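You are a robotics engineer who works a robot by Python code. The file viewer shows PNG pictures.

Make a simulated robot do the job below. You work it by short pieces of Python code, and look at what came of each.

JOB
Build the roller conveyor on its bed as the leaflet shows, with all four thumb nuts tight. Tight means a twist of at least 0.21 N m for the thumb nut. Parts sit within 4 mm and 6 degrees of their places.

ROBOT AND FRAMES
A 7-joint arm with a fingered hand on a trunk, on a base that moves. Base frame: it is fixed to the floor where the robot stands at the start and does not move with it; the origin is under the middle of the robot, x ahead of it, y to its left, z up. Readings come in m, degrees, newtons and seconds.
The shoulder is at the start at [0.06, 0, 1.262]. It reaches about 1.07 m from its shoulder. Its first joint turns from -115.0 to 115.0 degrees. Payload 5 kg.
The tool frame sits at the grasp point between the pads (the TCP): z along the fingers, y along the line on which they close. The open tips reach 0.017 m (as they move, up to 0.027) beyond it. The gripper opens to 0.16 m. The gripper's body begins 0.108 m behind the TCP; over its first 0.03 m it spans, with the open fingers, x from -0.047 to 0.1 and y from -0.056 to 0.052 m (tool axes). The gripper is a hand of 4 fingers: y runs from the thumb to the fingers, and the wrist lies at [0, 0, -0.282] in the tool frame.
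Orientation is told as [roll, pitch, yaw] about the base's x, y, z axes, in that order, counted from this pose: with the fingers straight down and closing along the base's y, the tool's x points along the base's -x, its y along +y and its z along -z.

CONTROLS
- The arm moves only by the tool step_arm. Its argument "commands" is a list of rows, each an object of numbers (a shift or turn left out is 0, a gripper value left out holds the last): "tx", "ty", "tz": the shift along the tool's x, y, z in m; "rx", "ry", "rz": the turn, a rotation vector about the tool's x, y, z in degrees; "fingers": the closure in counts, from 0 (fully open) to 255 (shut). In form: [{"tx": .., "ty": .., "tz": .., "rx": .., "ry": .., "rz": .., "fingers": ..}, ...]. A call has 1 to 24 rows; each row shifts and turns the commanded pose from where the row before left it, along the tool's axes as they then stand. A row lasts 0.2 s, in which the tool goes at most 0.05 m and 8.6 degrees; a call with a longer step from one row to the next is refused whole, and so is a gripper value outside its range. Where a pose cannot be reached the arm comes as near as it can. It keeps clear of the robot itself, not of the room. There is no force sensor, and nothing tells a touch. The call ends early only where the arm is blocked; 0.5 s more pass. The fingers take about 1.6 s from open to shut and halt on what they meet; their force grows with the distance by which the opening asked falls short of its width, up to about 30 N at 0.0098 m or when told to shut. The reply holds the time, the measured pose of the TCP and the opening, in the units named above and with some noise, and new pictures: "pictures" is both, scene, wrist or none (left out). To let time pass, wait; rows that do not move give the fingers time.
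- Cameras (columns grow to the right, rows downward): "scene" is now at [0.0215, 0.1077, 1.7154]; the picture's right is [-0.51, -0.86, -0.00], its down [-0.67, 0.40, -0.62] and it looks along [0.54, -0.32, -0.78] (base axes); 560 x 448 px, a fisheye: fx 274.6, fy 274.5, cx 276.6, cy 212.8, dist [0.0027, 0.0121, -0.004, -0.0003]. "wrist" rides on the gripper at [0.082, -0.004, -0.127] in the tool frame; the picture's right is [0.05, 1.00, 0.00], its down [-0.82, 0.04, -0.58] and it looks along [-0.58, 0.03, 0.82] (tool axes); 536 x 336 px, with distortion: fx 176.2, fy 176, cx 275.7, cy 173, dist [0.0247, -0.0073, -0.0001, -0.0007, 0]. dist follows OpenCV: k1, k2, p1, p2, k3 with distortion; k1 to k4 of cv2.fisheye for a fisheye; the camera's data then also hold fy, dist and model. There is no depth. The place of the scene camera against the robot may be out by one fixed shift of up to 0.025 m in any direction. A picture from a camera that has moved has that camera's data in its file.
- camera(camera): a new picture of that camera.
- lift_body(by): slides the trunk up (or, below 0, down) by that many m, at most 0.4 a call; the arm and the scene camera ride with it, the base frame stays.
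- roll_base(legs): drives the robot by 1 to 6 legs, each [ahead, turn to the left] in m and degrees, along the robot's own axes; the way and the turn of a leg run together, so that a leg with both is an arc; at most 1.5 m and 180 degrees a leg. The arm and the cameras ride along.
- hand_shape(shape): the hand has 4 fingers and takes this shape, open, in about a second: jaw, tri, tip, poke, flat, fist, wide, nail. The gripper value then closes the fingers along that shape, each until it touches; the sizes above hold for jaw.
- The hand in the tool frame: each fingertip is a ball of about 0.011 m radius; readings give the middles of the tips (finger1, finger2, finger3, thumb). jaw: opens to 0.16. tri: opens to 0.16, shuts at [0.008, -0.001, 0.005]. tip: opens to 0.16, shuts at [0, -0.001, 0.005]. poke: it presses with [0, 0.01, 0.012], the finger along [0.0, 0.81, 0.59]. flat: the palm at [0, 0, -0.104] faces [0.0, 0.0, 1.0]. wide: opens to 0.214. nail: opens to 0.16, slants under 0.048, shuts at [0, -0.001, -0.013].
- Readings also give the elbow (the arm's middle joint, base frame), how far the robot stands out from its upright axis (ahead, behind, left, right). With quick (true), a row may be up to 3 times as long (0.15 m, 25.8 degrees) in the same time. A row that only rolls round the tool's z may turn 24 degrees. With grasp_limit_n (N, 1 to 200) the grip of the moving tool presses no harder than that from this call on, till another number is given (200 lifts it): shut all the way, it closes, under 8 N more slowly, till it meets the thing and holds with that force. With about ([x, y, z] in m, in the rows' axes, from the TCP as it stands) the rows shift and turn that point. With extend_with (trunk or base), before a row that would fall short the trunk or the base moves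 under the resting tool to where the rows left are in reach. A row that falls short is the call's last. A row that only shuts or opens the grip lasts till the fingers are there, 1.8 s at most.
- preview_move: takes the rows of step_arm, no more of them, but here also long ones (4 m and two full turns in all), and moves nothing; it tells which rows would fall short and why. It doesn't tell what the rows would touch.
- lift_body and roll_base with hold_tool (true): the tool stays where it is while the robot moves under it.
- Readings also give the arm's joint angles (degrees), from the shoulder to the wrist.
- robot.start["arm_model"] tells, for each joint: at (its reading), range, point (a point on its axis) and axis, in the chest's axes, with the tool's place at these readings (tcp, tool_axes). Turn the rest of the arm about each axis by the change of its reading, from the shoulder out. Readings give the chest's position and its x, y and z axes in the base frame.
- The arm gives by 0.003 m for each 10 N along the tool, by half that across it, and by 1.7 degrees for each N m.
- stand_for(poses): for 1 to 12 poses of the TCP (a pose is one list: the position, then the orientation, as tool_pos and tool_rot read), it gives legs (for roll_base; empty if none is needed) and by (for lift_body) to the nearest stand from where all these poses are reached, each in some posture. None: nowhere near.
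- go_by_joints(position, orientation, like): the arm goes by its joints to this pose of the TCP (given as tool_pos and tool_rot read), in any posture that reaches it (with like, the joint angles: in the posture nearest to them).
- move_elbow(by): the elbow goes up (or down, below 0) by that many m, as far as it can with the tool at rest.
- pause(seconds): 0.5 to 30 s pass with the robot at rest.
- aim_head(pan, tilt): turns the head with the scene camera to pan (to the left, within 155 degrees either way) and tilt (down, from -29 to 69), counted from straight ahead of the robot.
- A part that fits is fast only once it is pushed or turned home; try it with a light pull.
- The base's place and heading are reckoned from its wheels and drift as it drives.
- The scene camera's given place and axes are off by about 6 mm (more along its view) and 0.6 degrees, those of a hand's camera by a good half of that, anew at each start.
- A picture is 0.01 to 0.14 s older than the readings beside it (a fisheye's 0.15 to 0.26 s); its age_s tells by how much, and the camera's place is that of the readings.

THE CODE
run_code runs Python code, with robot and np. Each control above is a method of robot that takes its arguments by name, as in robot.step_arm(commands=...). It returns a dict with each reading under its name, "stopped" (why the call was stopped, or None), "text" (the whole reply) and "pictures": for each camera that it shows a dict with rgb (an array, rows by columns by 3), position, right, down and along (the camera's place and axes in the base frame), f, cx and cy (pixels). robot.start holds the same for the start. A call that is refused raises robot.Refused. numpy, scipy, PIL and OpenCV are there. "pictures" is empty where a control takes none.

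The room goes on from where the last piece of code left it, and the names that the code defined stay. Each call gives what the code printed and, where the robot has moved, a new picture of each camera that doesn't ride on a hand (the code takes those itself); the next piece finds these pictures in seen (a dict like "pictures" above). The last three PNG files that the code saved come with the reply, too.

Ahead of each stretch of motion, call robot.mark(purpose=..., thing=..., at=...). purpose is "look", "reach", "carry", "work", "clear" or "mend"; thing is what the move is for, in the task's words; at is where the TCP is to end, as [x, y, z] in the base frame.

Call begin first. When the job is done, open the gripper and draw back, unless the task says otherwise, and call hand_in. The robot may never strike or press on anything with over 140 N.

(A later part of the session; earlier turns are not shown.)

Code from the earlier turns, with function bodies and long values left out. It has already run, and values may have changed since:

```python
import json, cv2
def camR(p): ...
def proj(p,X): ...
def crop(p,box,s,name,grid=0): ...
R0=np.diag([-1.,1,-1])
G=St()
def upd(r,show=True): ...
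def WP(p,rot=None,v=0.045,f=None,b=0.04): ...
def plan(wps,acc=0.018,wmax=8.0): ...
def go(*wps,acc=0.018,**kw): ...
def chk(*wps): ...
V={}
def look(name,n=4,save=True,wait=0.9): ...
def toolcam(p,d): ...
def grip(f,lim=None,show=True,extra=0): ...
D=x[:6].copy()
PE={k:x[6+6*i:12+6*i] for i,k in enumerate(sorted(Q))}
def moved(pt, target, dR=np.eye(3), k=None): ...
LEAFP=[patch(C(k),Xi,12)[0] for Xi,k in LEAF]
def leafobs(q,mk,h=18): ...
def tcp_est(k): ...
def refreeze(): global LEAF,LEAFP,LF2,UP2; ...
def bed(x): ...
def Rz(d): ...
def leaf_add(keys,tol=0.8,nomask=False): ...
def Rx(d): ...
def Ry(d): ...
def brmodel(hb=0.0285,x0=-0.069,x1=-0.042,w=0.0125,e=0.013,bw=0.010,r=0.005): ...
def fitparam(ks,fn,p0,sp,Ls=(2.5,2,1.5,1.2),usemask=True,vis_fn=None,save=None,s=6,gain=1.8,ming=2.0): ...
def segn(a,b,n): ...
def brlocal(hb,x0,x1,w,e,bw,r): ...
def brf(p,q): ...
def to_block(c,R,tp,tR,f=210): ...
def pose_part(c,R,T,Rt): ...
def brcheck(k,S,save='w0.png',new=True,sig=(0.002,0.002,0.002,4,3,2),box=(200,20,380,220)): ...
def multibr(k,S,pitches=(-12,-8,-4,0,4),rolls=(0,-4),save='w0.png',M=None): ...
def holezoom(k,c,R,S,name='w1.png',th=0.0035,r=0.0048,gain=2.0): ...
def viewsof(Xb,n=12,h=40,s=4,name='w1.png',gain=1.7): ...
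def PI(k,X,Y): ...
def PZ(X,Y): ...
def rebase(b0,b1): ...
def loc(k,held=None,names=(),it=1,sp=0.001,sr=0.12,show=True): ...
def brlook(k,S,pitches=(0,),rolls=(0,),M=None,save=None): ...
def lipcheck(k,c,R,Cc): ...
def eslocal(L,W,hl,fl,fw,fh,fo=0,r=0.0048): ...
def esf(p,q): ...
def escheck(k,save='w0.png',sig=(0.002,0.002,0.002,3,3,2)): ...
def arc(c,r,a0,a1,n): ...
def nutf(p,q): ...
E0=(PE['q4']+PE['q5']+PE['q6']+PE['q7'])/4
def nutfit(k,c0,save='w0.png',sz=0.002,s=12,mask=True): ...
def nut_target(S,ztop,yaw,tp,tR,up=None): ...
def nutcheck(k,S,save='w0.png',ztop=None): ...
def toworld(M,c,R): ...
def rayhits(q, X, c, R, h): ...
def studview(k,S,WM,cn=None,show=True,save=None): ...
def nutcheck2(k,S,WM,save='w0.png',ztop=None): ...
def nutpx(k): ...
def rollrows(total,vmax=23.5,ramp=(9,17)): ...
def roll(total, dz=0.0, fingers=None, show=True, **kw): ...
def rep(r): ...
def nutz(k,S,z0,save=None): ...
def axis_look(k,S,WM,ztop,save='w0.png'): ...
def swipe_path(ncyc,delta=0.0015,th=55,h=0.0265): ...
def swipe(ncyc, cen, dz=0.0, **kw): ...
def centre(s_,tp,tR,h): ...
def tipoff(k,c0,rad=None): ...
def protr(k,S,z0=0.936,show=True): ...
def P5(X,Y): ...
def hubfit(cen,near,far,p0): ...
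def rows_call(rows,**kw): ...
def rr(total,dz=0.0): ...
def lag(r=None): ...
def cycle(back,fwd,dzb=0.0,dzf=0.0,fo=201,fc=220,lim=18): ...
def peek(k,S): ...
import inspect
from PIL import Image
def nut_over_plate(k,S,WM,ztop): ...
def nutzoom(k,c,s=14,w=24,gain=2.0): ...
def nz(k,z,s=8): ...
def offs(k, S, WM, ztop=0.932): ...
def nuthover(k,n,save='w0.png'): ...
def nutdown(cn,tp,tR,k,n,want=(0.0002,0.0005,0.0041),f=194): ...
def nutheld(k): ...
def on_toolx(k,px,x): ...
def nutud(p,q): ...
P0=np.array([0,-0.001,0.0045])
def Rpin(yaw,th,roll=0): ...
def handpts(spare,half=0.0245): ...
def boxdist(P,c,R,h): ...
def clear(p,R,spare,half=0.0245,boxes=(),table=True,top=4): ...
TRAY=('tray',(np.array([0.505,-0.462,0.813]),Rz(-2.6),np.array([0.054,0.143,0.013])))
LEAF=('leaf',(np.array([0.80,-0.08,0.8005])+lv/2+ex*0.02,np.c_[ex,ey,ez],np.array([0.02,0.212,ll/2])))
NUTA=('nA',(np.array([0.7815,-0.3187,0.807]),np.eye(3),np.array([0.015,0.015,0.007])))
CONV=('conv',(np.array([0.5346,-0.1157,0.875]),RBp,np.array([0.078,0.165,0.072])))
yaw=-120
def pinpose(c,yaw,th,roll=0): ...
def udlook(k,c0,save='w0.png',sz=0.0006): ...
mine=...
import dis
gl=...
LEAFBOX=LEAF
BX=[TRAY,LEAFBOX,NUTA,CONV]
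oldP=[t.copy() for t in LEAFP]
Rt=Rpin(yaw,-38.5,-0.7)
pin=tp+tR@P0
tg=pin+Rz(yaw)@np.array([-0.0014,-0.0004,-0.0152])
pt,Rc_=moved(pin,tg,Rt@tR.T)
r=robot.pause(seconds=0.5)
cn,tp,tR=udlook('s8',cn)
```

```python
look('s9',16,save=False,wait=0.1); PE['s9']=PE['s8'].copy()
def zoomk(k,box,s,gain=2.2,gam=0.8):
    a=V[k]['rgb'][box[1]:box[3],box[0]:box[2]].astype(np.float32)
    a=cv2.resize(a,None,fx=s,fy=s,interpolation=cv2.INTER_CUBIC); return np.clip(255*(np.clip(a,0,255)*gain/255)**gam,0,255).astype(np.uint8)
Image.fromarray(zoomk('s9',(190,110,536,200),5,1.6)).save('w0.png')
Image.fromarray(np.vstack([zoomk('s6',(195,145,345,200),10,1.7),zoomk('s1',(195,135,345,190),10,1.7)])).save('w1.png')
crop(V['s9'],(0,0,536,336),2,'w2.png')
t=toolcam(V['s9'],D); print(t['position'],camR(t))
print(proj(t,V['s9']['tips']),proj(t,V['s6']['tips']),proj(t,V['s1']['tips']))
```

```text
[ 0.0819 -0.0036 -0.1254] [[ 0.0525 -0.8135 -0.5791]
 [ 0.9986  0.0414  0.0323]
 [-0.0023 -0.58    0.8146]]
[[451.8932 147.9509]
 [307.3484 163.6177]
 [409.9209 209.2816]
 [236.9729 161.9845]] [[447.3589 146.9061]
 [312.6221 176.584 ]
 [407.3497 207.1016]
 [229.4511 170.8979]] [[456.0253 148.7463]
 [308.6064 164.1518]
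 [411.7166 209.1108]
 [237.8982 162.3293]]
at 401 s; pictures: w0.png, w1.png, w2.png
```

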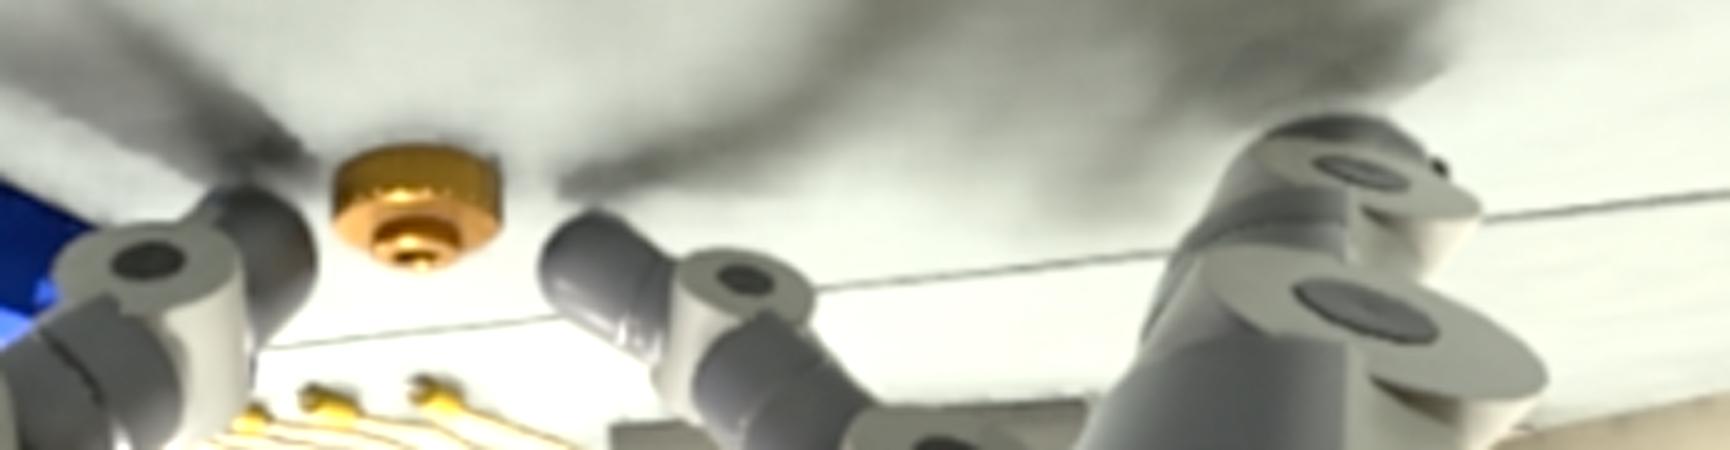

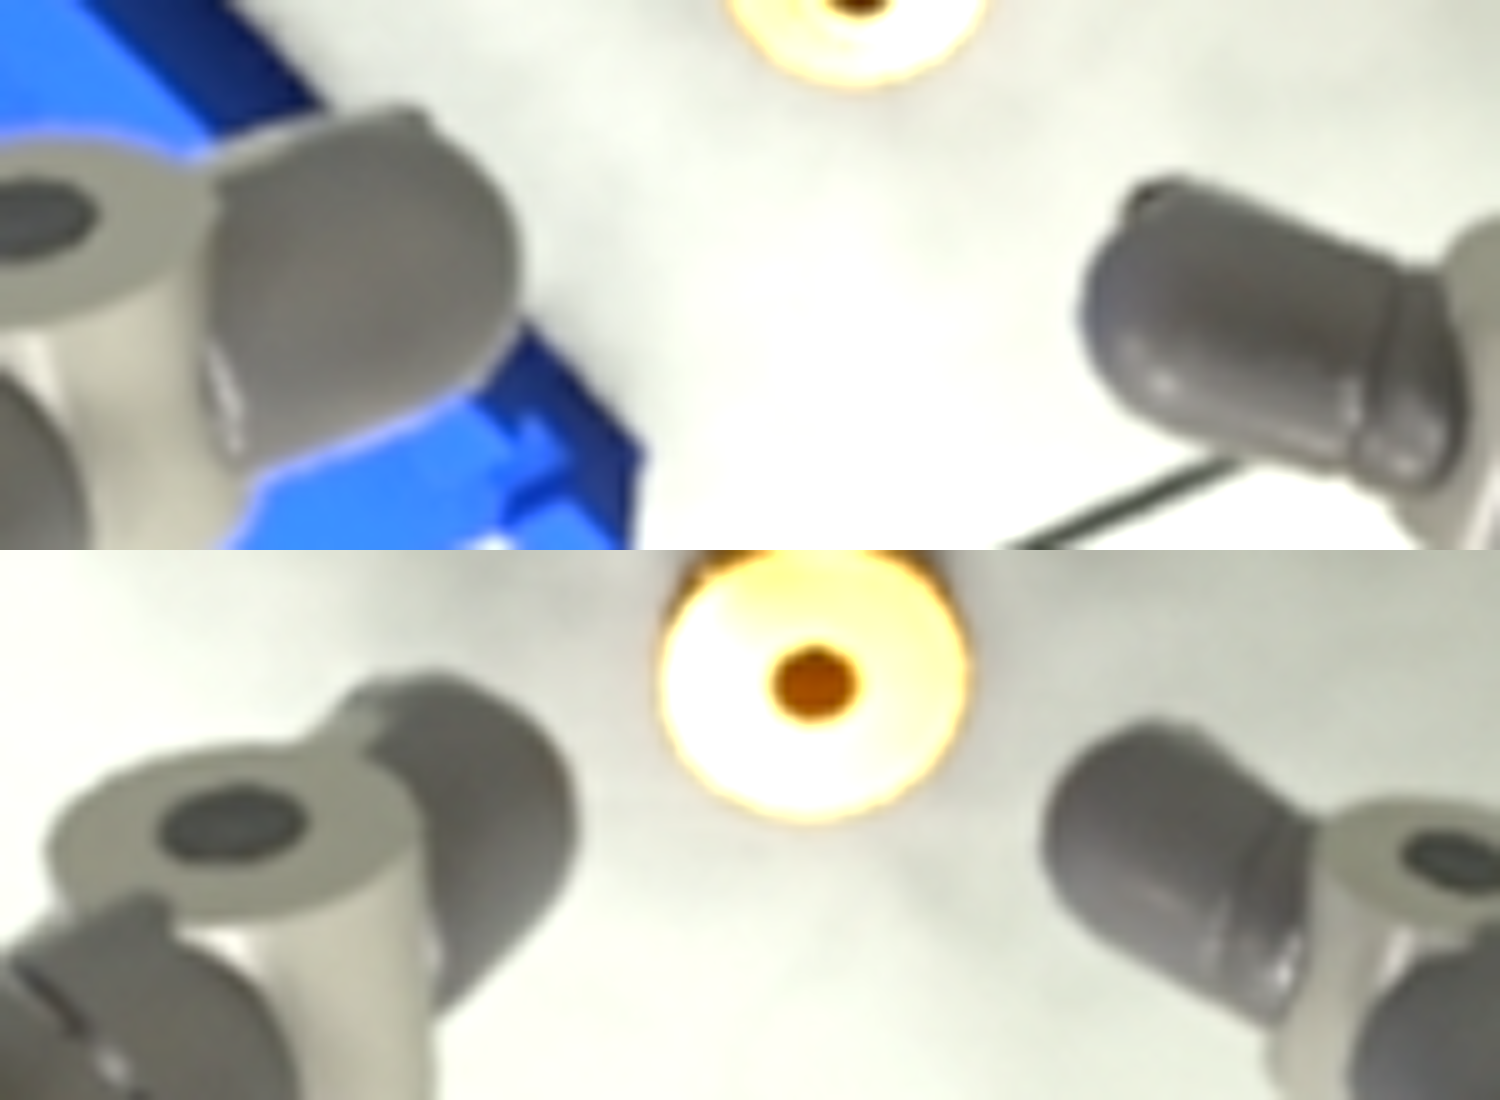

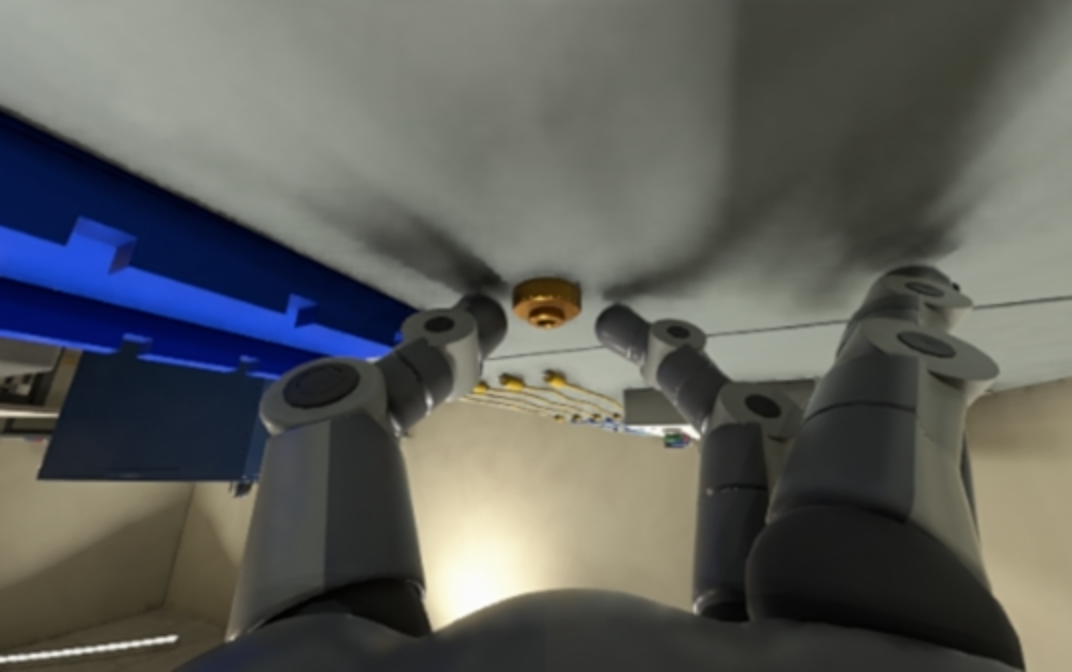

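```python
go(WP(G.p+[0,0,0.0035],None,v=0.004))
r=grip(255,6)
cn,tp,tR=udlook('s10',cn)
Image.fromarray(zoomk('s10',(200,110,350,190),9,1.5)).save('w1.png')
```

```text
t 401.2 pos [0.6273, -0.5529, 0.8206] rot [2.2, -38.7, -119.4] open 0.0372 stop None
  q [15.1, 79.5, -28.0, 65.6, -29.4, 47.5, 7.9] base [0.0779, -0.0525, -0.1] chest [0.0772, -0.053, 1.2633]
  tips [[0.03, 0.1232, -0.0132], [-0.0001, 0.029, 0.0063], [-0.0304, 0.1227, -0.0148], [0.0002, -0.0323, 0.0035]]
  rows 1 meas-cmd mm [-2.4 -5.3  1.6] deg [-0.35  0.63 -0.21]
t 402.7 pos [0.6285, -0.5519, 0.8211] rot [2.7, -38.5, -119.8] open 0.0209 stop None
  q [15.0, 79.3, -28.1, 66.0, -29.3, 46.8, 8.5] base [0.0779, -0.0525, -0.1] chest [0.077, -0.0529, 1.2635]
  tips [[0.0308, 0.1117, -0.0041], [0.0, 0.0191, 0.0052], [-0.0296, 0.1133, -0.0052], [-0.0001, -0.0234, 0.0036]]
s10 located [] 0 edges 0 mm [-0.22  1.26 -0.96] deg [ 0.02 -0.11  0.22] res [] 0.0
p [0.6249, -0.552, 0.8082, 0.0055, 0.0073] sd [0.0005, 0.001, 0.0005, 0.0002, 0.0002] med 0.29
nut [ 0.6249 -0.552   0.8082] pinch [ 0.6245 -0.5539  0.8164] nut-pinch local [-1.8 -0.6 -8.2] true-cmd [-3.1 -4.3  0.9] tips z [0.8084 0.8166 0.847  0.8162]
at 403 s; pictures: scene, w0.png, w1.png
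```

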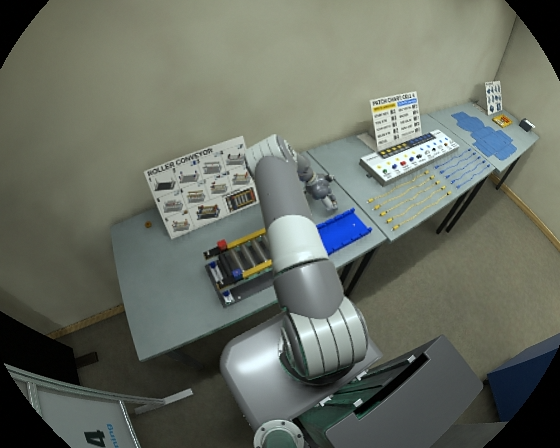

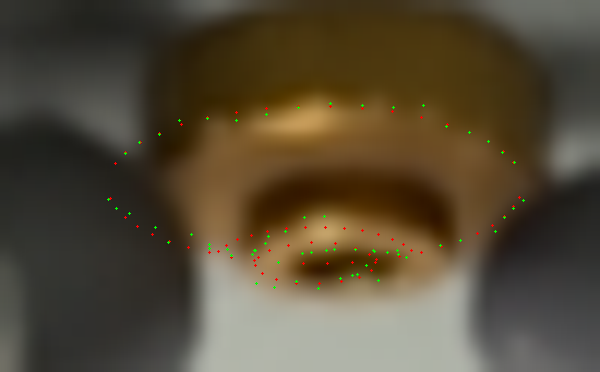

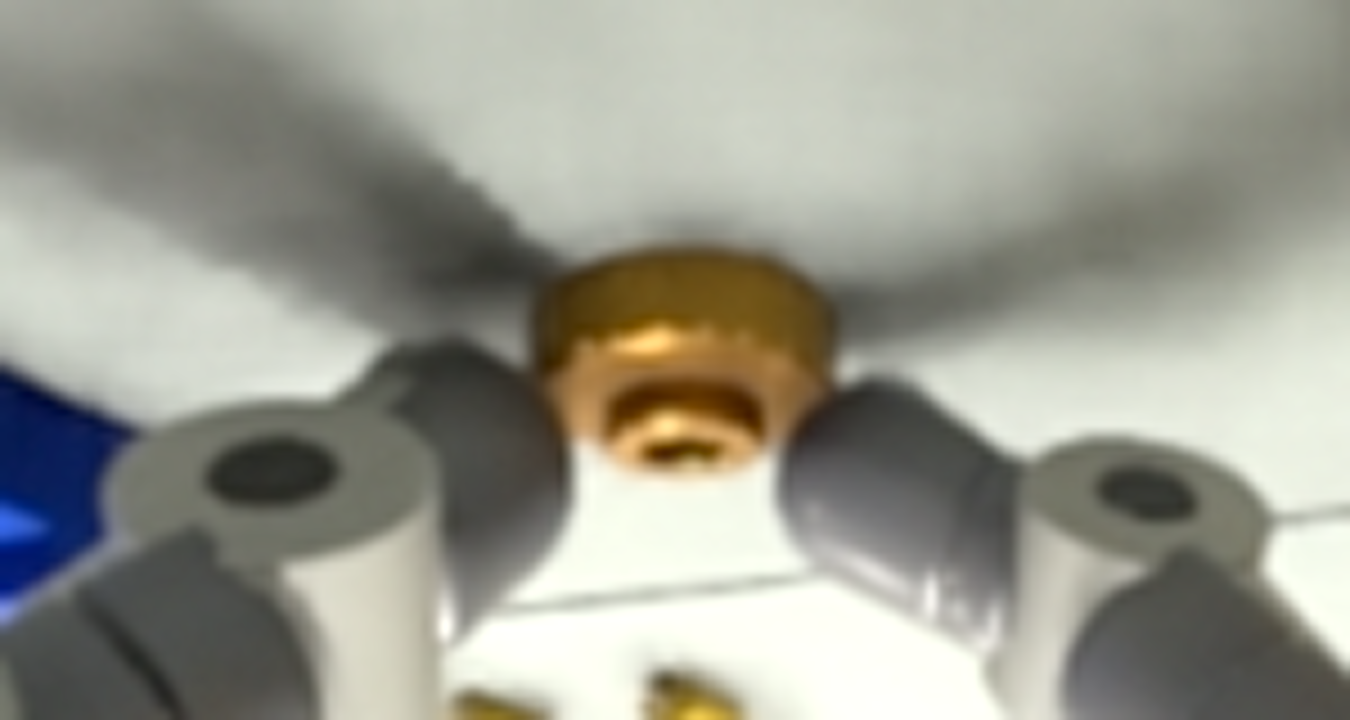

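```python
robot.mark(purpose='mend',thing='thumb nut',at=[0.624,-0.553,0.815])
grip(185,6,show=False)
PN=np.array([0,-0.001,0.003])
def Rn(yaw,th,roll=0): return Rz(yaw)@Rx(roll)@Ry(th)@R0
NU=np.array([0.6245,-0.5525,0.8083])
Rt=Rn(yaw,-28,1.0); pt,Rc_=moved(tp+tR@PN,NU+[0,0,0.026],Rt@tR.T)
pt=pt+[0,0,0.002]
go(WP(G.p+[0,0,0.012],None,v=0.015,b=0.006),WP(pt,Rc_,v=0.02),show=False)
r=robot.hand_shape(shape='nail'); G.f=0
r=grip(228,6,extra=3)
cn,tp,tR=udlook('s11',NU)
Image.fromarray(zoomk('s11',(200,100,350,200),9,1.5)).save('w1.png')
```

```text
t 410.4 pos [0.6261, -0.5538, 0.8393] rot [0.8, -27.6, -120.7] open 0.0174 stop None
  q [23.2, 72.9, -20.2, 66.7, -25.5, 48.6, -2.4] base [0.0779, -0.0525, -0.1] chest [0.0775, -0.0529, 1.2638]
  tips [[0.0296, 0.1201, -0.0114], [-0.0004, 0.0186, -0.0117], [-0.03, 0.1252, -0.0149], [0.0007, -0.0222, -0.0137]]
s11 located [] 0 edges 0 mm [-0.22  1.26 -0.96] deg [ 0.02 -0.11  0.22] res [] 0.0
p [0.6248, -0.5533, 0.8077, 0.0051, 0.0074] sd [0.0003, 0.0006, 0.0005, 0.0002, 0.0002] med 0.18
nut [ 0.6248 -0.5533  0.8077] pinch [ 0.6225 -0.55    0.8346] nut-pinch local [  1.7   3.7 -26.9] true-cmd [-5.  -1.2 -0.5] tips z [0.8367 0.8494 0.8675 0.85  ]
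at 410 s; pictures: scene, w0.png, w1.png
```

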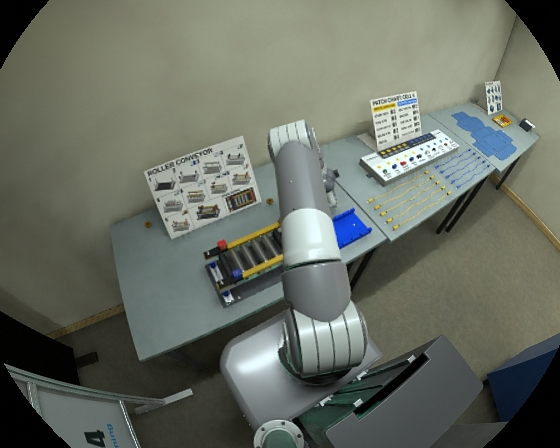

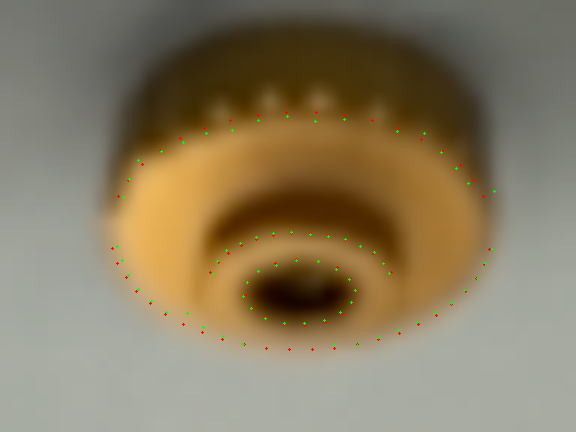

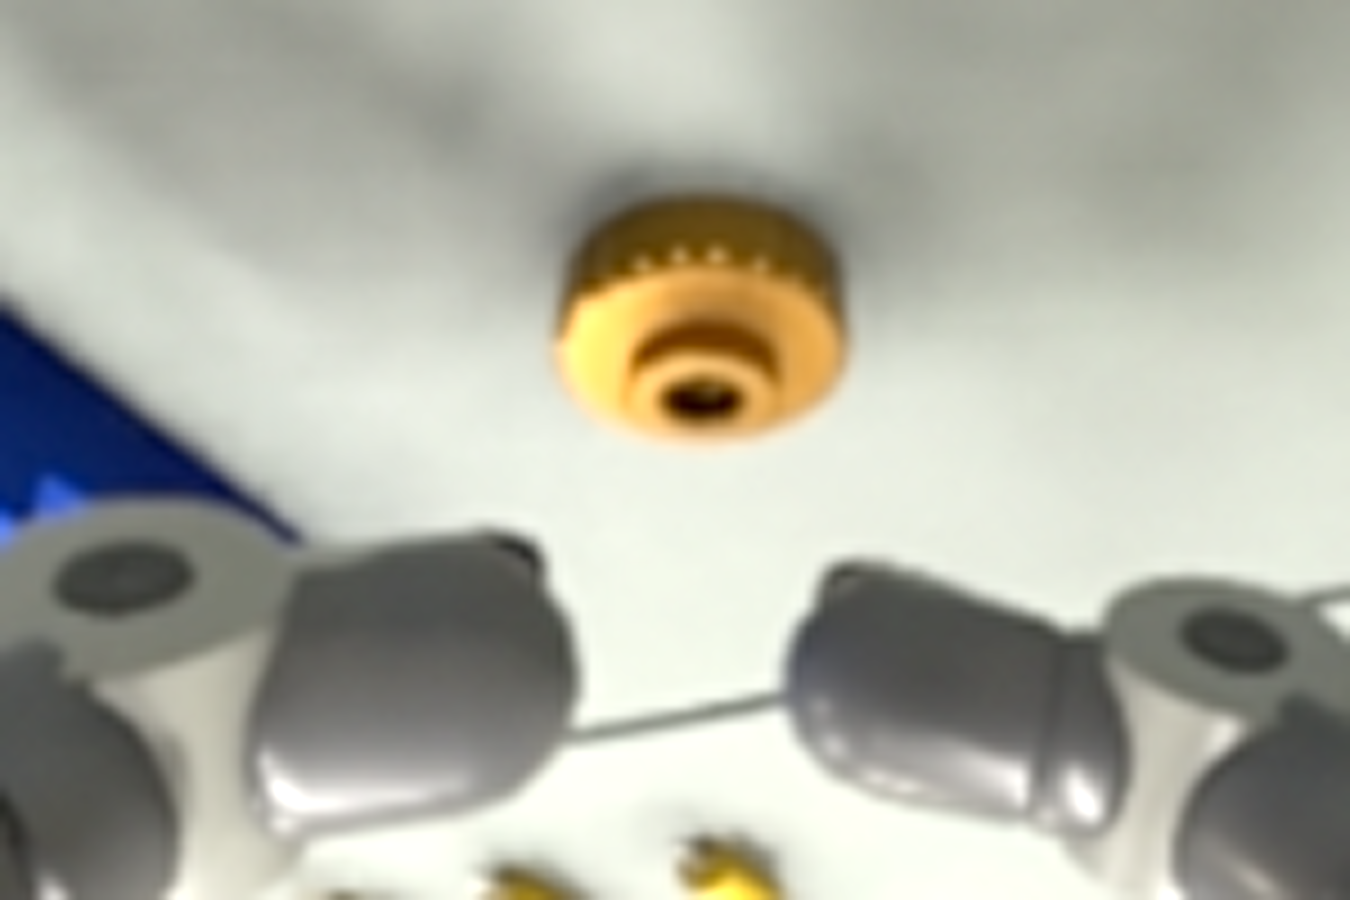

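```python
for nm,px,x in [('th front',(200+578/9,100+685/9),0.0),('f front',(200+788/9,100+680/9),0.0),('th nail',(200+540/9,100+560/9),0.0),('f nail',(200+826/9,100+585/9),0.0),('th nail top',(200+500/9,100+531/9),0.004),('f nail top',(200+855/9,100+562/9),0.004)]:
    print(nm,np.round(on_toolx('s11',np.array(px)-0.5,x),4))
PN=np.array([0,-0.0005,0.002])
d=cn+[0,0,0.003]-(tp+tR@PN); print(d)
d[:2]+=0.5*(np.array([0.6245,-0.5525])-cn[:2])*0
go(WP(G.p+[d[0],d[1],d[2]*0.55],None,v=0.01,f=233,b=0.005),WP(G.p+d,None,v=0.004,f=233))
P0_=P0.copy(); P0=PN.copy()
cn2,tp,tR=udlook('s12',cn)
Image.fromarray(zoomk('s12',(200,110,350,200),9,1.5)).save('w1.png')
```

```text
th front [ 0.     -0.0084 -0.0143]
f front [ 0.      0.01   -0.0123]
th nail [ 0.     -0.0132  0.0058]
f nail [0.     0.0145 0.0036]
th nail top [ 0.004  -0.0169  0.0043]
f nail top [0.004  0.0167 0.0015]
[ 0.0014 -0.0041 -0.0261]
t 411.8 pos [0.6279, -0.5577, 0.8143] rot [0.8, -27.6, -120.7] open 0.0139 stop None
  q [23.9, 76.6, -20.0, 63.2, -25.2, 48.5, -1.9] base [0.0779, -0.0525, -0.1] chest [0.0776, -0.0529, 1.2638]
  tips [[0.0306, 0.1238, -0.0149], [0.0, 0.0169, -0.0114], [-0.03, 0.1252, -0.0149], [-0.0007, -0.0197, -0.0123]]
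  rows 5 meas-cmd mm [-2.8 -6.1  1.4] deg [-0.12  0.19 -0.41]
s12 located [] 0 edges 0 mm [-0.22  1.26 -0.96] deg [ 0.02 -0.11  0.22] res [] 0.0
p [0.624, -0.556, 0.8074, 0.005, 0.0075] sd [0.0004, 0.0007, 0.0005, 0.0002, 0.0002] med 0.24
nut [ 0.624  -0.556   0.8074] pinch [ 0.6256 -0.5549  0.8111] nut-pinch local [ 1.8 -0.8 -3.7] true-cmd [-4.2 -2.7 -0.1] tips z [0.8136 0.8232 0.8416 0.8238]
at 412 s; pictures: scene, w0.png, w1.png
```

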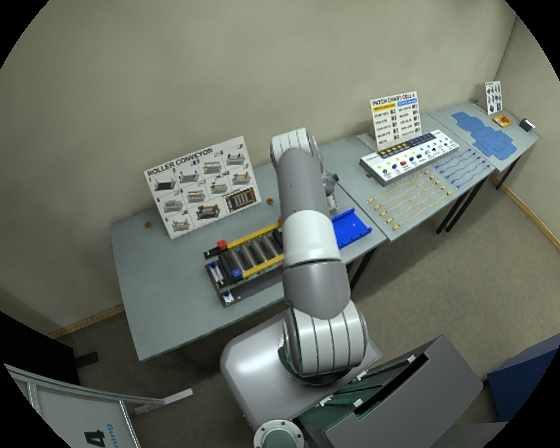

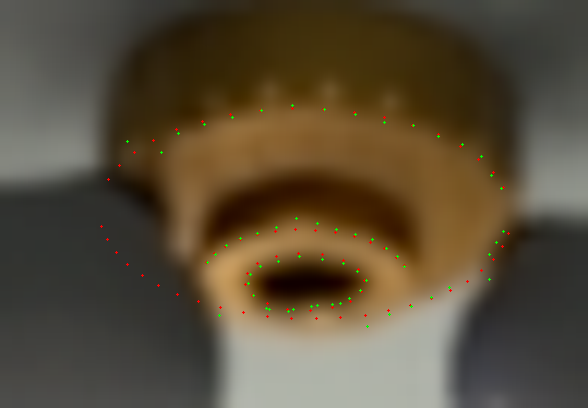

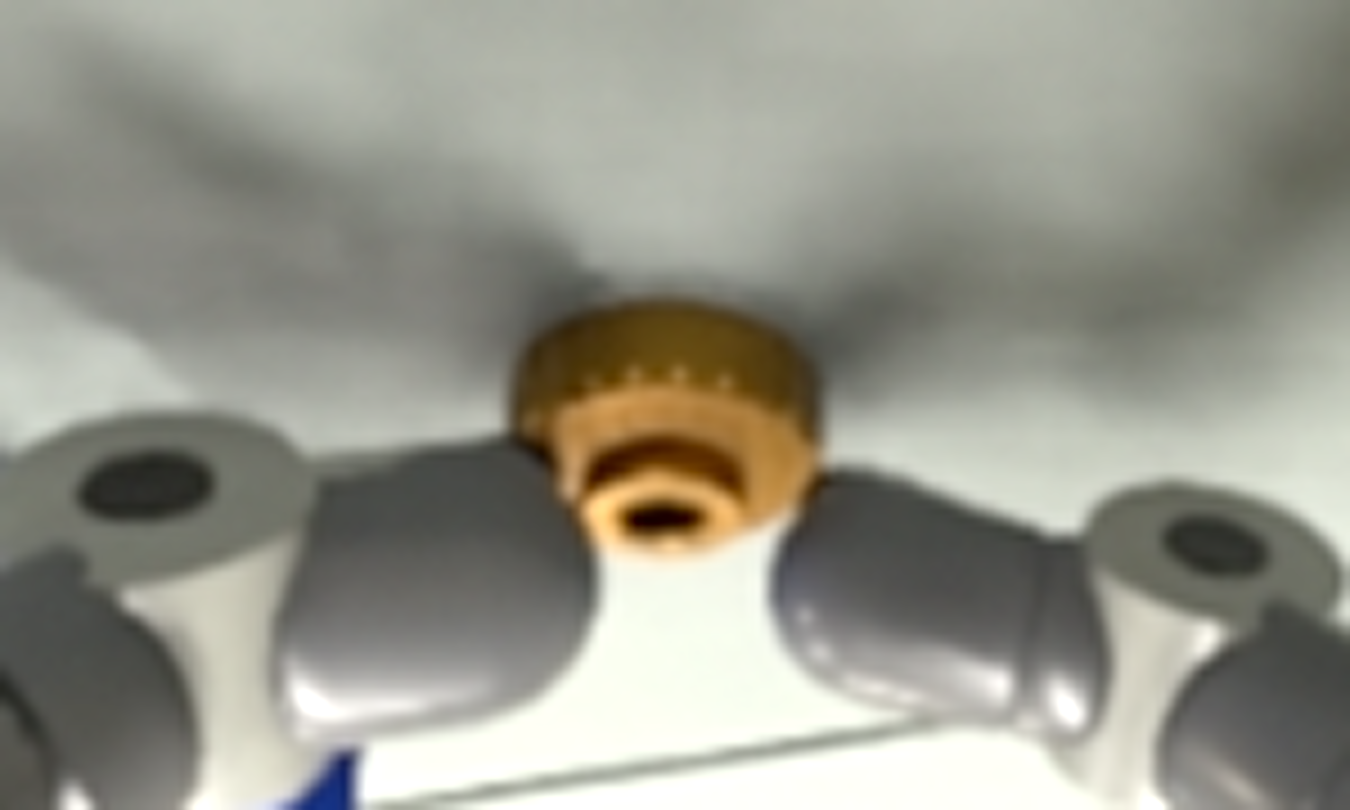

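```python
pin=tp+tR@PN; dR=Rz(yaw)@Rx(-1.3)@Rz(-yaw)
pt,Rc_=moved(pin,pin+Rz(yaw)@np.array([0.0023,-0.0002,-0.0007]),dR)
go(WP(pt,Rc_,v=0.004))
r=grip(255,7)
go(WP(G.p+[0,0,0.014],None,v=0.007))
look('s13',4,save=False,wait=0.0); PE['s13']=E0.copy()
Image.fromarray(zoomk('s13',(200,110,350,200),9,1.5)).save('w1.png')
```

```text
t 412.6 pos [0.6242, -0.5576, 0.8131] rot [-0.5, -27.8, -120.1] open 0.0145 stop None
  q [24.4, 77.1, -19.8, 62.0, -25.5, 50.2, -3.3] base [0.0779, -0.0525, -0.1] chest [0.0774, -0.0528, 1.2638]
  tips [[0.0306, 0.1238, -0.0149], [0.0, 0.0169, -0.0114], [-0.03, 0.1252, -0.0149], [-0.0001, -0.0196, -0.0144]]
  rows 2 meas-cmd mm [-5.2 -4.1  1. ] deg [-0.37  0.17 -0.4 ]
t 413.9 pos [0.6265, -0.5594, 0.813] rot [0.3, -27.5, -120.4] open 0.0058 stop None
  q [24.3, 76.8, -19.8, 62.6, -25.3, 49.3, -2.8] base [0.078, -0.0525, -0.1] chest [0.0774, -0.0527, 1.2639]
  tips [[0.0299, 0.1194, -0.01], [0.0003, 0.013, -0.011], [-0.0304, 0.1119, -0.0039], [-0.0004, -0.0166, -0.0135]]
t 415.0 pos [0.6262, -0.5588, 0.8253] rot [-0.3, -27.8, -120.2] open 0.0057 stop None
  q [24.2, 75.4, -19.9, 63.2, -25.6, 50.6, -3.9] base [0.0779, -0.0525, -0.1] chest [0.0776, -0.053, 1.2638]
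  tips [[0.0294, 0.0996, 0.0021], [0.0003, 0.013, -0.011], [-0.0304, 0.0944, 0.005], [-0.0004, -0.0166, -0.0135]]
  rows 3 meas-cmd mm [-3.2 -5.3 -0.8] deg [-0.46  0.01 -0.41]
at 415 s; pictures: scene, w1.png
```

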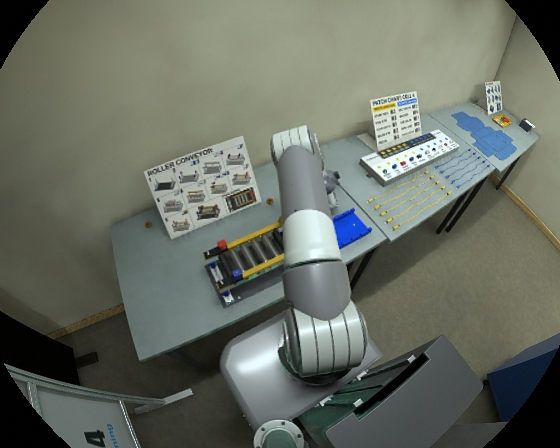

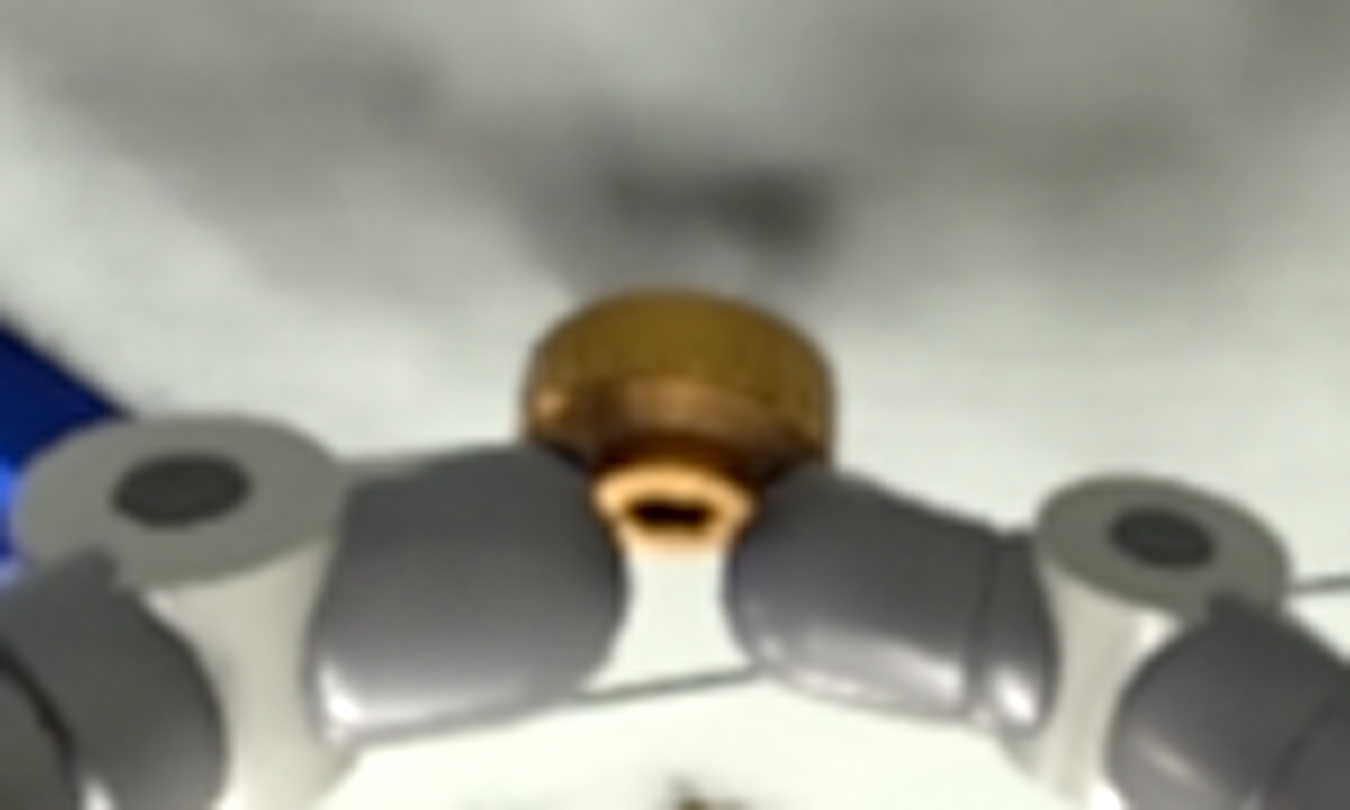

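```python
def arc3(c,a,u,r,a0,a1,n):
    w=np.cross(a,u); t=np.radians(np.linspace(a0,a1,n))[:,None]
    return np.c_[c+r*(np.cos(t)*u+np.sin(t)*w),-np.sin(t)*u+np.cos(t)*w]
def nut3(a0,side,lim=60):
    a0=np.array(a0,float)/np.linalg.norm(a0); e1=np.cross(a0,[0.3,0.5,0.81] if abs(a0[2])<0.5 else [1,0,0]); e1/=np.linalg.norm(e1); e2=np.cross(a0,e1)
    def ax(p): a=a0+50*(p[3]*e1+p[4]*e2); return a/np.linalg.norm(a)
    def fn(p,q):
        c=p[:3]; a=ax(p); v=q['position']-c; u=v-a*(v@a); u/=np.linalg.norm(u)
        if side>0: return np.r_[arc3(c,a,u,0.015,-lim,lim,20),arc3(c-0.009*a,a,u,0.015,-80,80,26),arc3(c+0.005*a,a,u,0.0075,-lim,lim,10),arc3(c+0.005*a,a,u,0.0075,180-40,180+40,8),arc3(c+0.005*a,a,u,0.0043,0,340,14)]
        return np.r_[arc3(c,a,u,0.015,-lim,lim,20),arc3(c-0.009*a,a,u,0.015,-lim,lim,20),arc3(c-0.009*a,a,u,0.015,180-lim,180+lim,20),arc3(c-0.009*a,a,u,0.0043,0,340,16)]
    return fn,ax
def nutpose(k,c0,a0,side,sc=0.002,sa=8,save='w0.png',lim=60):
    fn,ax=nut3(a0,side,lim); s=np.radians(sa)/50
    p=fitparam([k],fn,np.r_[c0,0,0],[sc,sc,sc,s,s],save=save,s=12,gain=1.5,usemask=False)
    tp,tR=tcp_est(k); a=ax(p); print('  c',np.round(p[:3],4),'axis',np.round(a,3),'in tool',np.round(tR.T@(p[:3]-tp),4),np.round(tR.T@a,3))
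    return p[:3],a,tp,tR
tp,tR=tcp_est('s13')
cn,an,tp,tR=nutpose('s13',tp+tR@PN-[0,0,0.003],[0,0,1],1,sc=0.0015)
print(Rz(yaw).T@an)
```

```text
p [0.6254, -0.5561, 0.8206, -0.0002, 0.0015] sd [0.0004, 0.0006, 0.0005, 0.0004, 0.0004] med 0.18
  c [ 0.6254 -0.5561  0.8206] axis [-0.076 -0.011  0.997] in tool [ 0.0023 -0.0002  0.0046] [-0.503 -0.061 -0.862]
[ 0.0478 -0.0601  0.997 ]
at 415 s; pictures: w0.png
```

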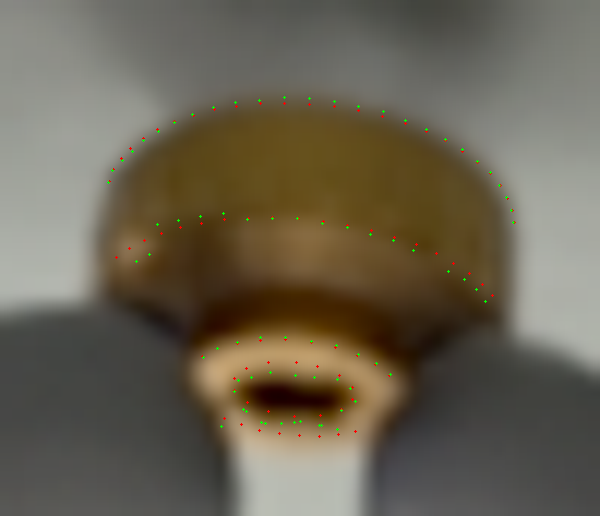

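```python
aT=tR.T@an; mT=tR.T@(cn-tp)-0.0045*aT   # axis and middle of the knurl, in the tool
def handpts_nail(spare,half=0.0148):
    S=[]
    def link(a,b,r,n,m=5):
        for t in np.linspace(0,1,m): S.append((*(np.array(a)*(1-t)+np.array(b)*t),r,n))
    S.append((0,-half-0.002,-0.0135,0.0125,'thtip')); S.append((0,half-0.002,-0.011,0.010,'ftip'))
    for x in (-0.005,0.005):
        link((x,-half-0.022,-0.021),(x,-half-0.047,-0.062),0.0135,'th'); link((x,-half-0.047,-0.062),(x,-0.045,-0.12),0.017,'th2')
        link((x,half+0.026,-0.02),(x,0.058,-0.06),0.0115,'f')
    for x in (-0.03,0.03):
        tip=(x,0.124,-0.0146) if spare==0 else (x,0.095,0.005); mid=(x,0.083,-0.063) if spare==0 else (x,0.072,-0.058)
        S.append((*tip,0.011,'sptip')); link(np.array(tip)*0.7+np.array(mid)*0.3,mid,0.014,'sp'); link(mid,(x,0.045,-0.11),0.015,'sp2')
    for x in (-0.047,0.1):
        for y in (-0.056,0,0.052):
            for z in (-0.108,-0.138): S.append((x,y,z,0.0,'body'))
    link((0,0,-0.19),(0,0,-0.282),0.062,'wrist',3)
    return np.array([s[:4] for s in S],float),[s[4] for s in S]
def clear2(p,R,HP,boxes=(),top=5):
    H,nm=HP; P=p+H[:,:3]@R.T; out={}
    for n,d in [('table',P[:,2]-0.8005)]+[(n,boxdist(P,*bx)) for n,bx in boxes]:
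        d=d-H[:,3]
        for g in set(nm): out[(n,g)]=min(d[i] for i in range(len(nm)) if nm[i]==g)
    return [(a+'-'+g,float(round(v*1e3,1))) for (a,g),v in sorted(out.items(),key=lambda kv:kv[1])[:top]]
N1=np.array([0.695,-0.425,0.8155])
for th,ro in [(61,13),(61,14),(61,15)]:
    R=Rn(yaw,th,ro); p=N1-R@mT; print(th,ro,np.round(Rz(yaw).T@R@aT,3),clear2(p,R,handpts_nail(1),BX,7),round(np.linalg.norm(p-0.282*R[:,2]-[0.138,-0.053,1.262]),3))
for th in (-25,-30,-35):
    R=Rpin(yaw,th,0); p=N1-R@P0_; print(th,clear2(p,R,handpts(0,0.031),BX,9))
OFF=G.p-tp
Rb=Rn(yaw,61,14); pb=N1-Rb@mT
Rm=Rn(yaw,0,5); pm=np.array([0.645,-0.51,0.842])
wps=[WP(pm+OFF,Rm,b=0.03),WP(pb+OFF+[0,0,0.010],Rb)]
ps=plan(wps); print([clear2(p_-OFF,R_,handpts_nail(1),BX,1)[0] for p_,R_,_ in ps]); chk(*wps,WP(pb+OFF-[0,0,0.003],Rb))
```

```text
61 13 [ 0.998 -0.054 -0.035] [('table-sptip', -2.5), ('table-th', -1.1), ('table-sp', 1.9), ('table-thtip', 5.2), ('table-th2', 9.2), ('tray-body', 10.2), ('table-ftip', 13.1)] 0.771
61 14 [ 0.998 -0.053 -0.036] [('table-th', -1.7), ('table-sptip', -0.8), ('table-sp', 3.4), ('table-thtip', 4.8), ('table-th2', 8.0), ('tray-body', 9.8), ('table-body', 12.4)] 0.769
61 15 [ 0.998 -0.053 -0.037] [('table-th', -2.4), ('table-sptip', 0.9), ('table-thtip', 4.5), ('table-sp', 5.0), ('table-th2', 6.9), ('tray-body', 9.6), ('table-body', 11.4)] 0.768
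-25 [('table-thtip', 3.2), ('table-ftip', 4.3), ('table-sptip', 15.5), ('table-th', 16.6), ('table-f', 19.0), ('table-sp', 25.0), ('table-th2', 45.4), ('leaf-body', 50.4), ('table-sp2', 53.0)]
-30 [('table-thtip', 3.2), ('table-ftip', 4.3), ('table-sptip', 12.1), ('table-th', 15.4), ('table-f', 17.9), ('table-sp', 21.0), ('leaf-body', 39.8), ('table-th2', 42.8), ('table-sp2', 47.8)]
-35 [('table-thtip', 3.3), ('table-ftip', 4.3), ('table-sptip', 8.7), ('table-th', 14.2), ('table-f', 16.6), ('table-sp', 16.9), ('leaf-body', 28.6), ('nA-body', 37.3), ('table-th2', 39.9)]
[('table-sptip', -2.0), ('table-sptip', 4.8), ('table-sptip', 14.9), ('table-sptip', 24.2), ('table-sptip', 29.7), ('table-sptip', 27.6), ('table-sptip', 24.7), ('table-sptip', 21.3), ('table-sptip', 18.1), ('table-sptip', 15.2), ('table-sptip', 12.8), ('table-sptip', 10.7), ('table-th', 9.6), ('table-th', 8.3)]
14 rows: every row is in reach
fingertips at the last pose, as now bent (base frame): [[0.778, -0.467, 0.861], [0.696, -0.45, 0.821], [0.771, -0.494, 0.808], [0.67, -0.437, 0.815]]
at 415 s; pictures: scene
```

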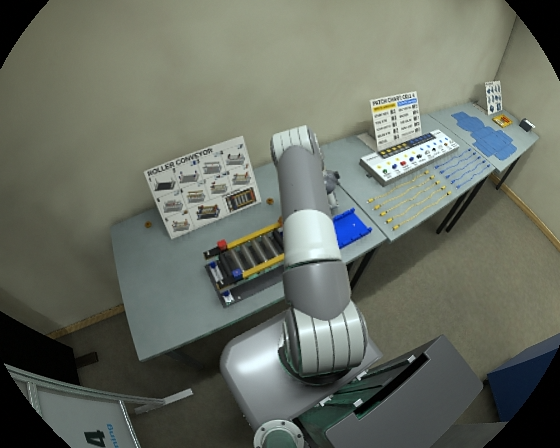

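```python
robot.mark(purpose='mend',thing='thumb nut',at=[0.695,-0.425,0.82])
Rb=Rn(yaw,59,13.5); pb=N1-Rb@mT
dRc=G.R@tR.T
go(WP(np.array([0.640,-0.52,0.845])+OFF,dRc@Rn(yaw,-5,4),b=0.03),WP(pb+OFF+[0,0,0.008],dRc@Rb))
look('s14',4,save=False,wait=0.0); PE['s14']=E0.copy(); loc('s14'); tp,tR=tcp_est('s14')
Image.fromarray(zoomk('s14',(200,110,350,200),9,1.5)).save('w1.png'); crop(V['s14'],(0,0,536,336),2,'w2.png')
cn,an,tp,tR=nutpose('s14',tp+tR@(mT+0.0045*aT),tR@aT,1,sc=0.0015); print(Rz(yaw).T@an,tp-G.p)
```

```text
t 418.5 pos [0.6903, -0.437, 0.8239] rot [23.8, 56.6, -100.2] open 0.0058 stop None
  q [66.4, 97.1, 34.0, 38.8, -6.1, 87.6, -75.1] base [0.0779, -0.0525, -0.1] chest [0.0777, -0.0529, 1.2638]
  tips [[0.0302, 0.0951, 0.0043], [0.0003, 0.013, -0.011], [-0.0304, 0.0944, 0.005], [-0.0004, -0.0166, -0.0135]]
  rows 14 meas-cmd mm [-3.6 -6.5 -0.4] deg [-0.1   0.29 -0.46]
s14 located [] 2 edges 10 mm [-0.45  0.38 -0.98] deg [ 0.01 -0.09  0.19] res [] 0.09
p [0.6937, -0.4274, 0.8215, -0.0007, 0.0005] sd [0.0004, 0.0003, 0.0008, 0.0003, 0.0003] med 0.23
  c [ 0.6937 -0.4274  0.8215] axis [-0.528 -0.849 -0.024] in tool [ 0.0021 -0.0002  0.006 ] [-0.53  -0.032 -0.847]
[ 0.9992 -0.0333 -0.0237] [-0.0034 -0.0022 -0.0016]
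at 418 s; pictures: scene, w1.png, w2.png, w0.png
```

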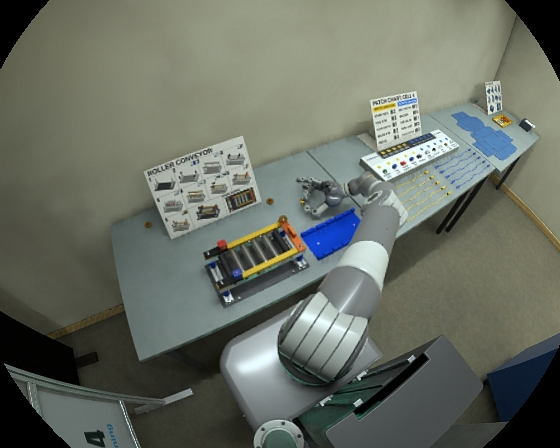

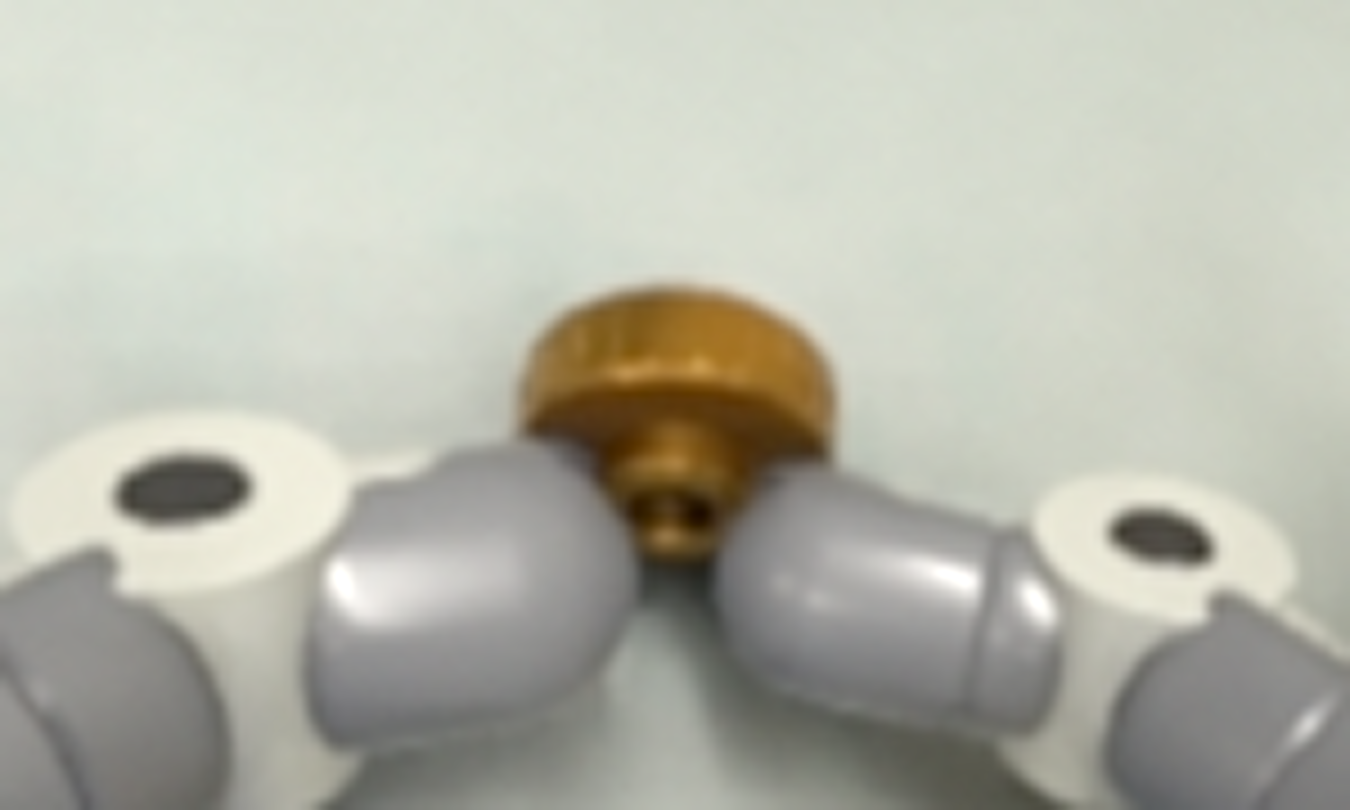

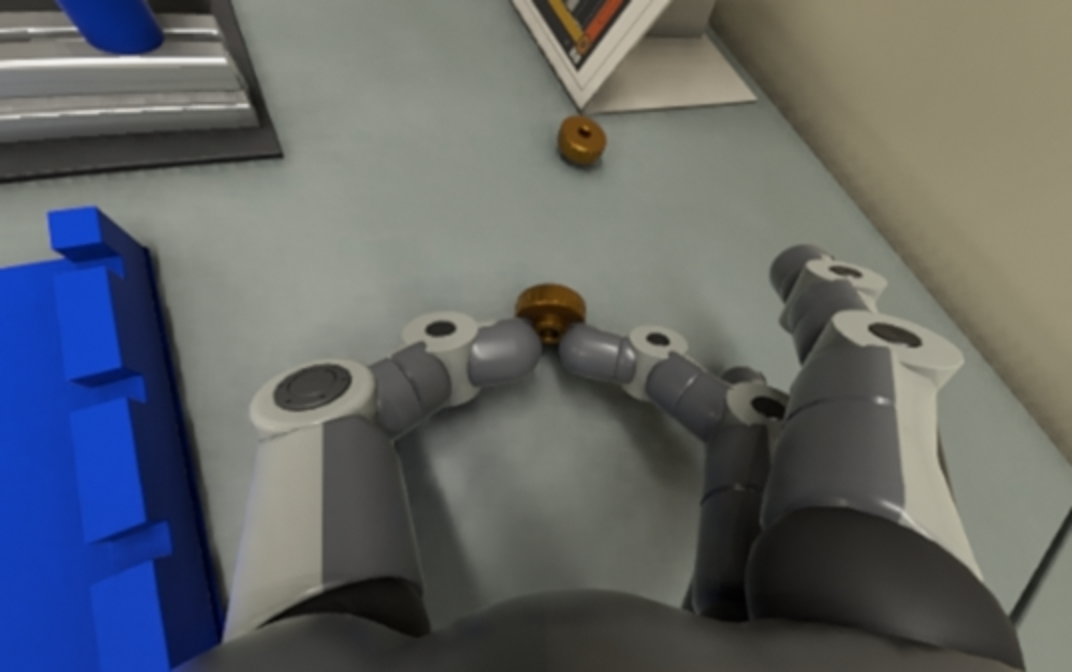

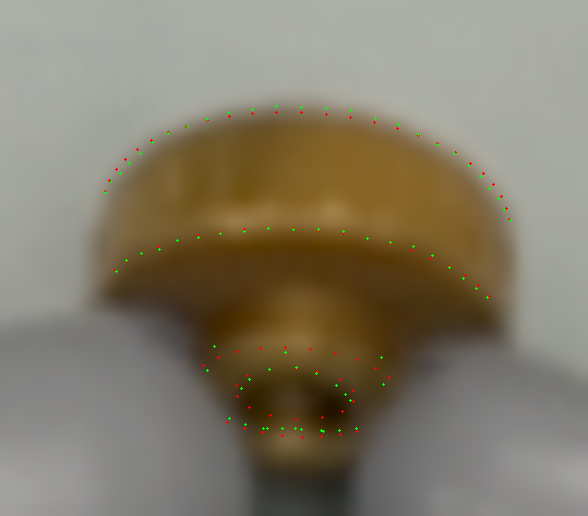

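```python
go(WP(G.p-[0,0,0.0068],None,v=0.004))
r=grip(234,7)
look('s15',4,save=False,wait=0.3); PE['s15']=E0.copy(); loc('s15'); tp,tR=tcp_est('s15')
Image.fromarray(zoomk('s15',(200,110,350,200),9,1.5)).save('w1.png')
cn,an,tp,tR=nutpose('s15',cn-[0,0,0.006],an,1,sc=0.0015); print(Rz(yaw).T@an,tp-G.p)
```

```text
t 419.2 pos [0.6916, -0.4356, 0.8167] rot [23.8, 56.6, -100.2] open 0.0058 stop None
  q [65.7, 98.4, 33.8, 36.5, -6.4, 88.7, -75.5] base [0.0779, -0.0525, -0.1] chest [0.0776, -0.053, 1.2638]
  tips [[0.0302, 0.0951, 0.0043], [0.0003, 0.013, -0.011], [-0.0304, 0.0944, 0.005], [-0.0004, -0.0166, -0.0135]]
  rows 2 meas-cmd mm [-2.3 -5.1 -0.8] deg [-0.1   0.29 -0.46]
t 420.2 pos [0.6915, -0.4357, 0.817] rot [23.8, 56.6, -100.2] open 0.0114 stop None
  q [65.7, 98.4, 33.9, 36.6, -6.4, 88.6, -75.5] base [0.0779, -0.0525, -0.1] chest [0.0775, -0.053, 1.2638]
  tips [[0.0302, 0.0951, 0.0043], [0.0001, 0.0151, -0.0107], [-0.0304, 0.0944, 0.005], [0.0008, -0.0202, -0.0132]]
s15 located [] 2 edges 6 mm [-0.15  0.15  0.03] deg [ 0.06 -0.14  0.18] res [] 0.12
p [0.695, -0.4274, 0.813, 0.0009, 0.0029] sd [0.0005, 0.0005, 0.0011, 0.0004, 0.0003] med 0.29
  c [ 0.695  -0.4274  0.813 ] axis [-0.556 -0.814 -0.166] in tool [ 0.001  -0.0006  0.0078] [-0.632 -0.103 -0.768]
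[ 0.9833 -0.0747 -0.1657] [-0.0027 -0.003  -0.0013]
at 420 s; pictures: scene, w1.png, w0.png
```

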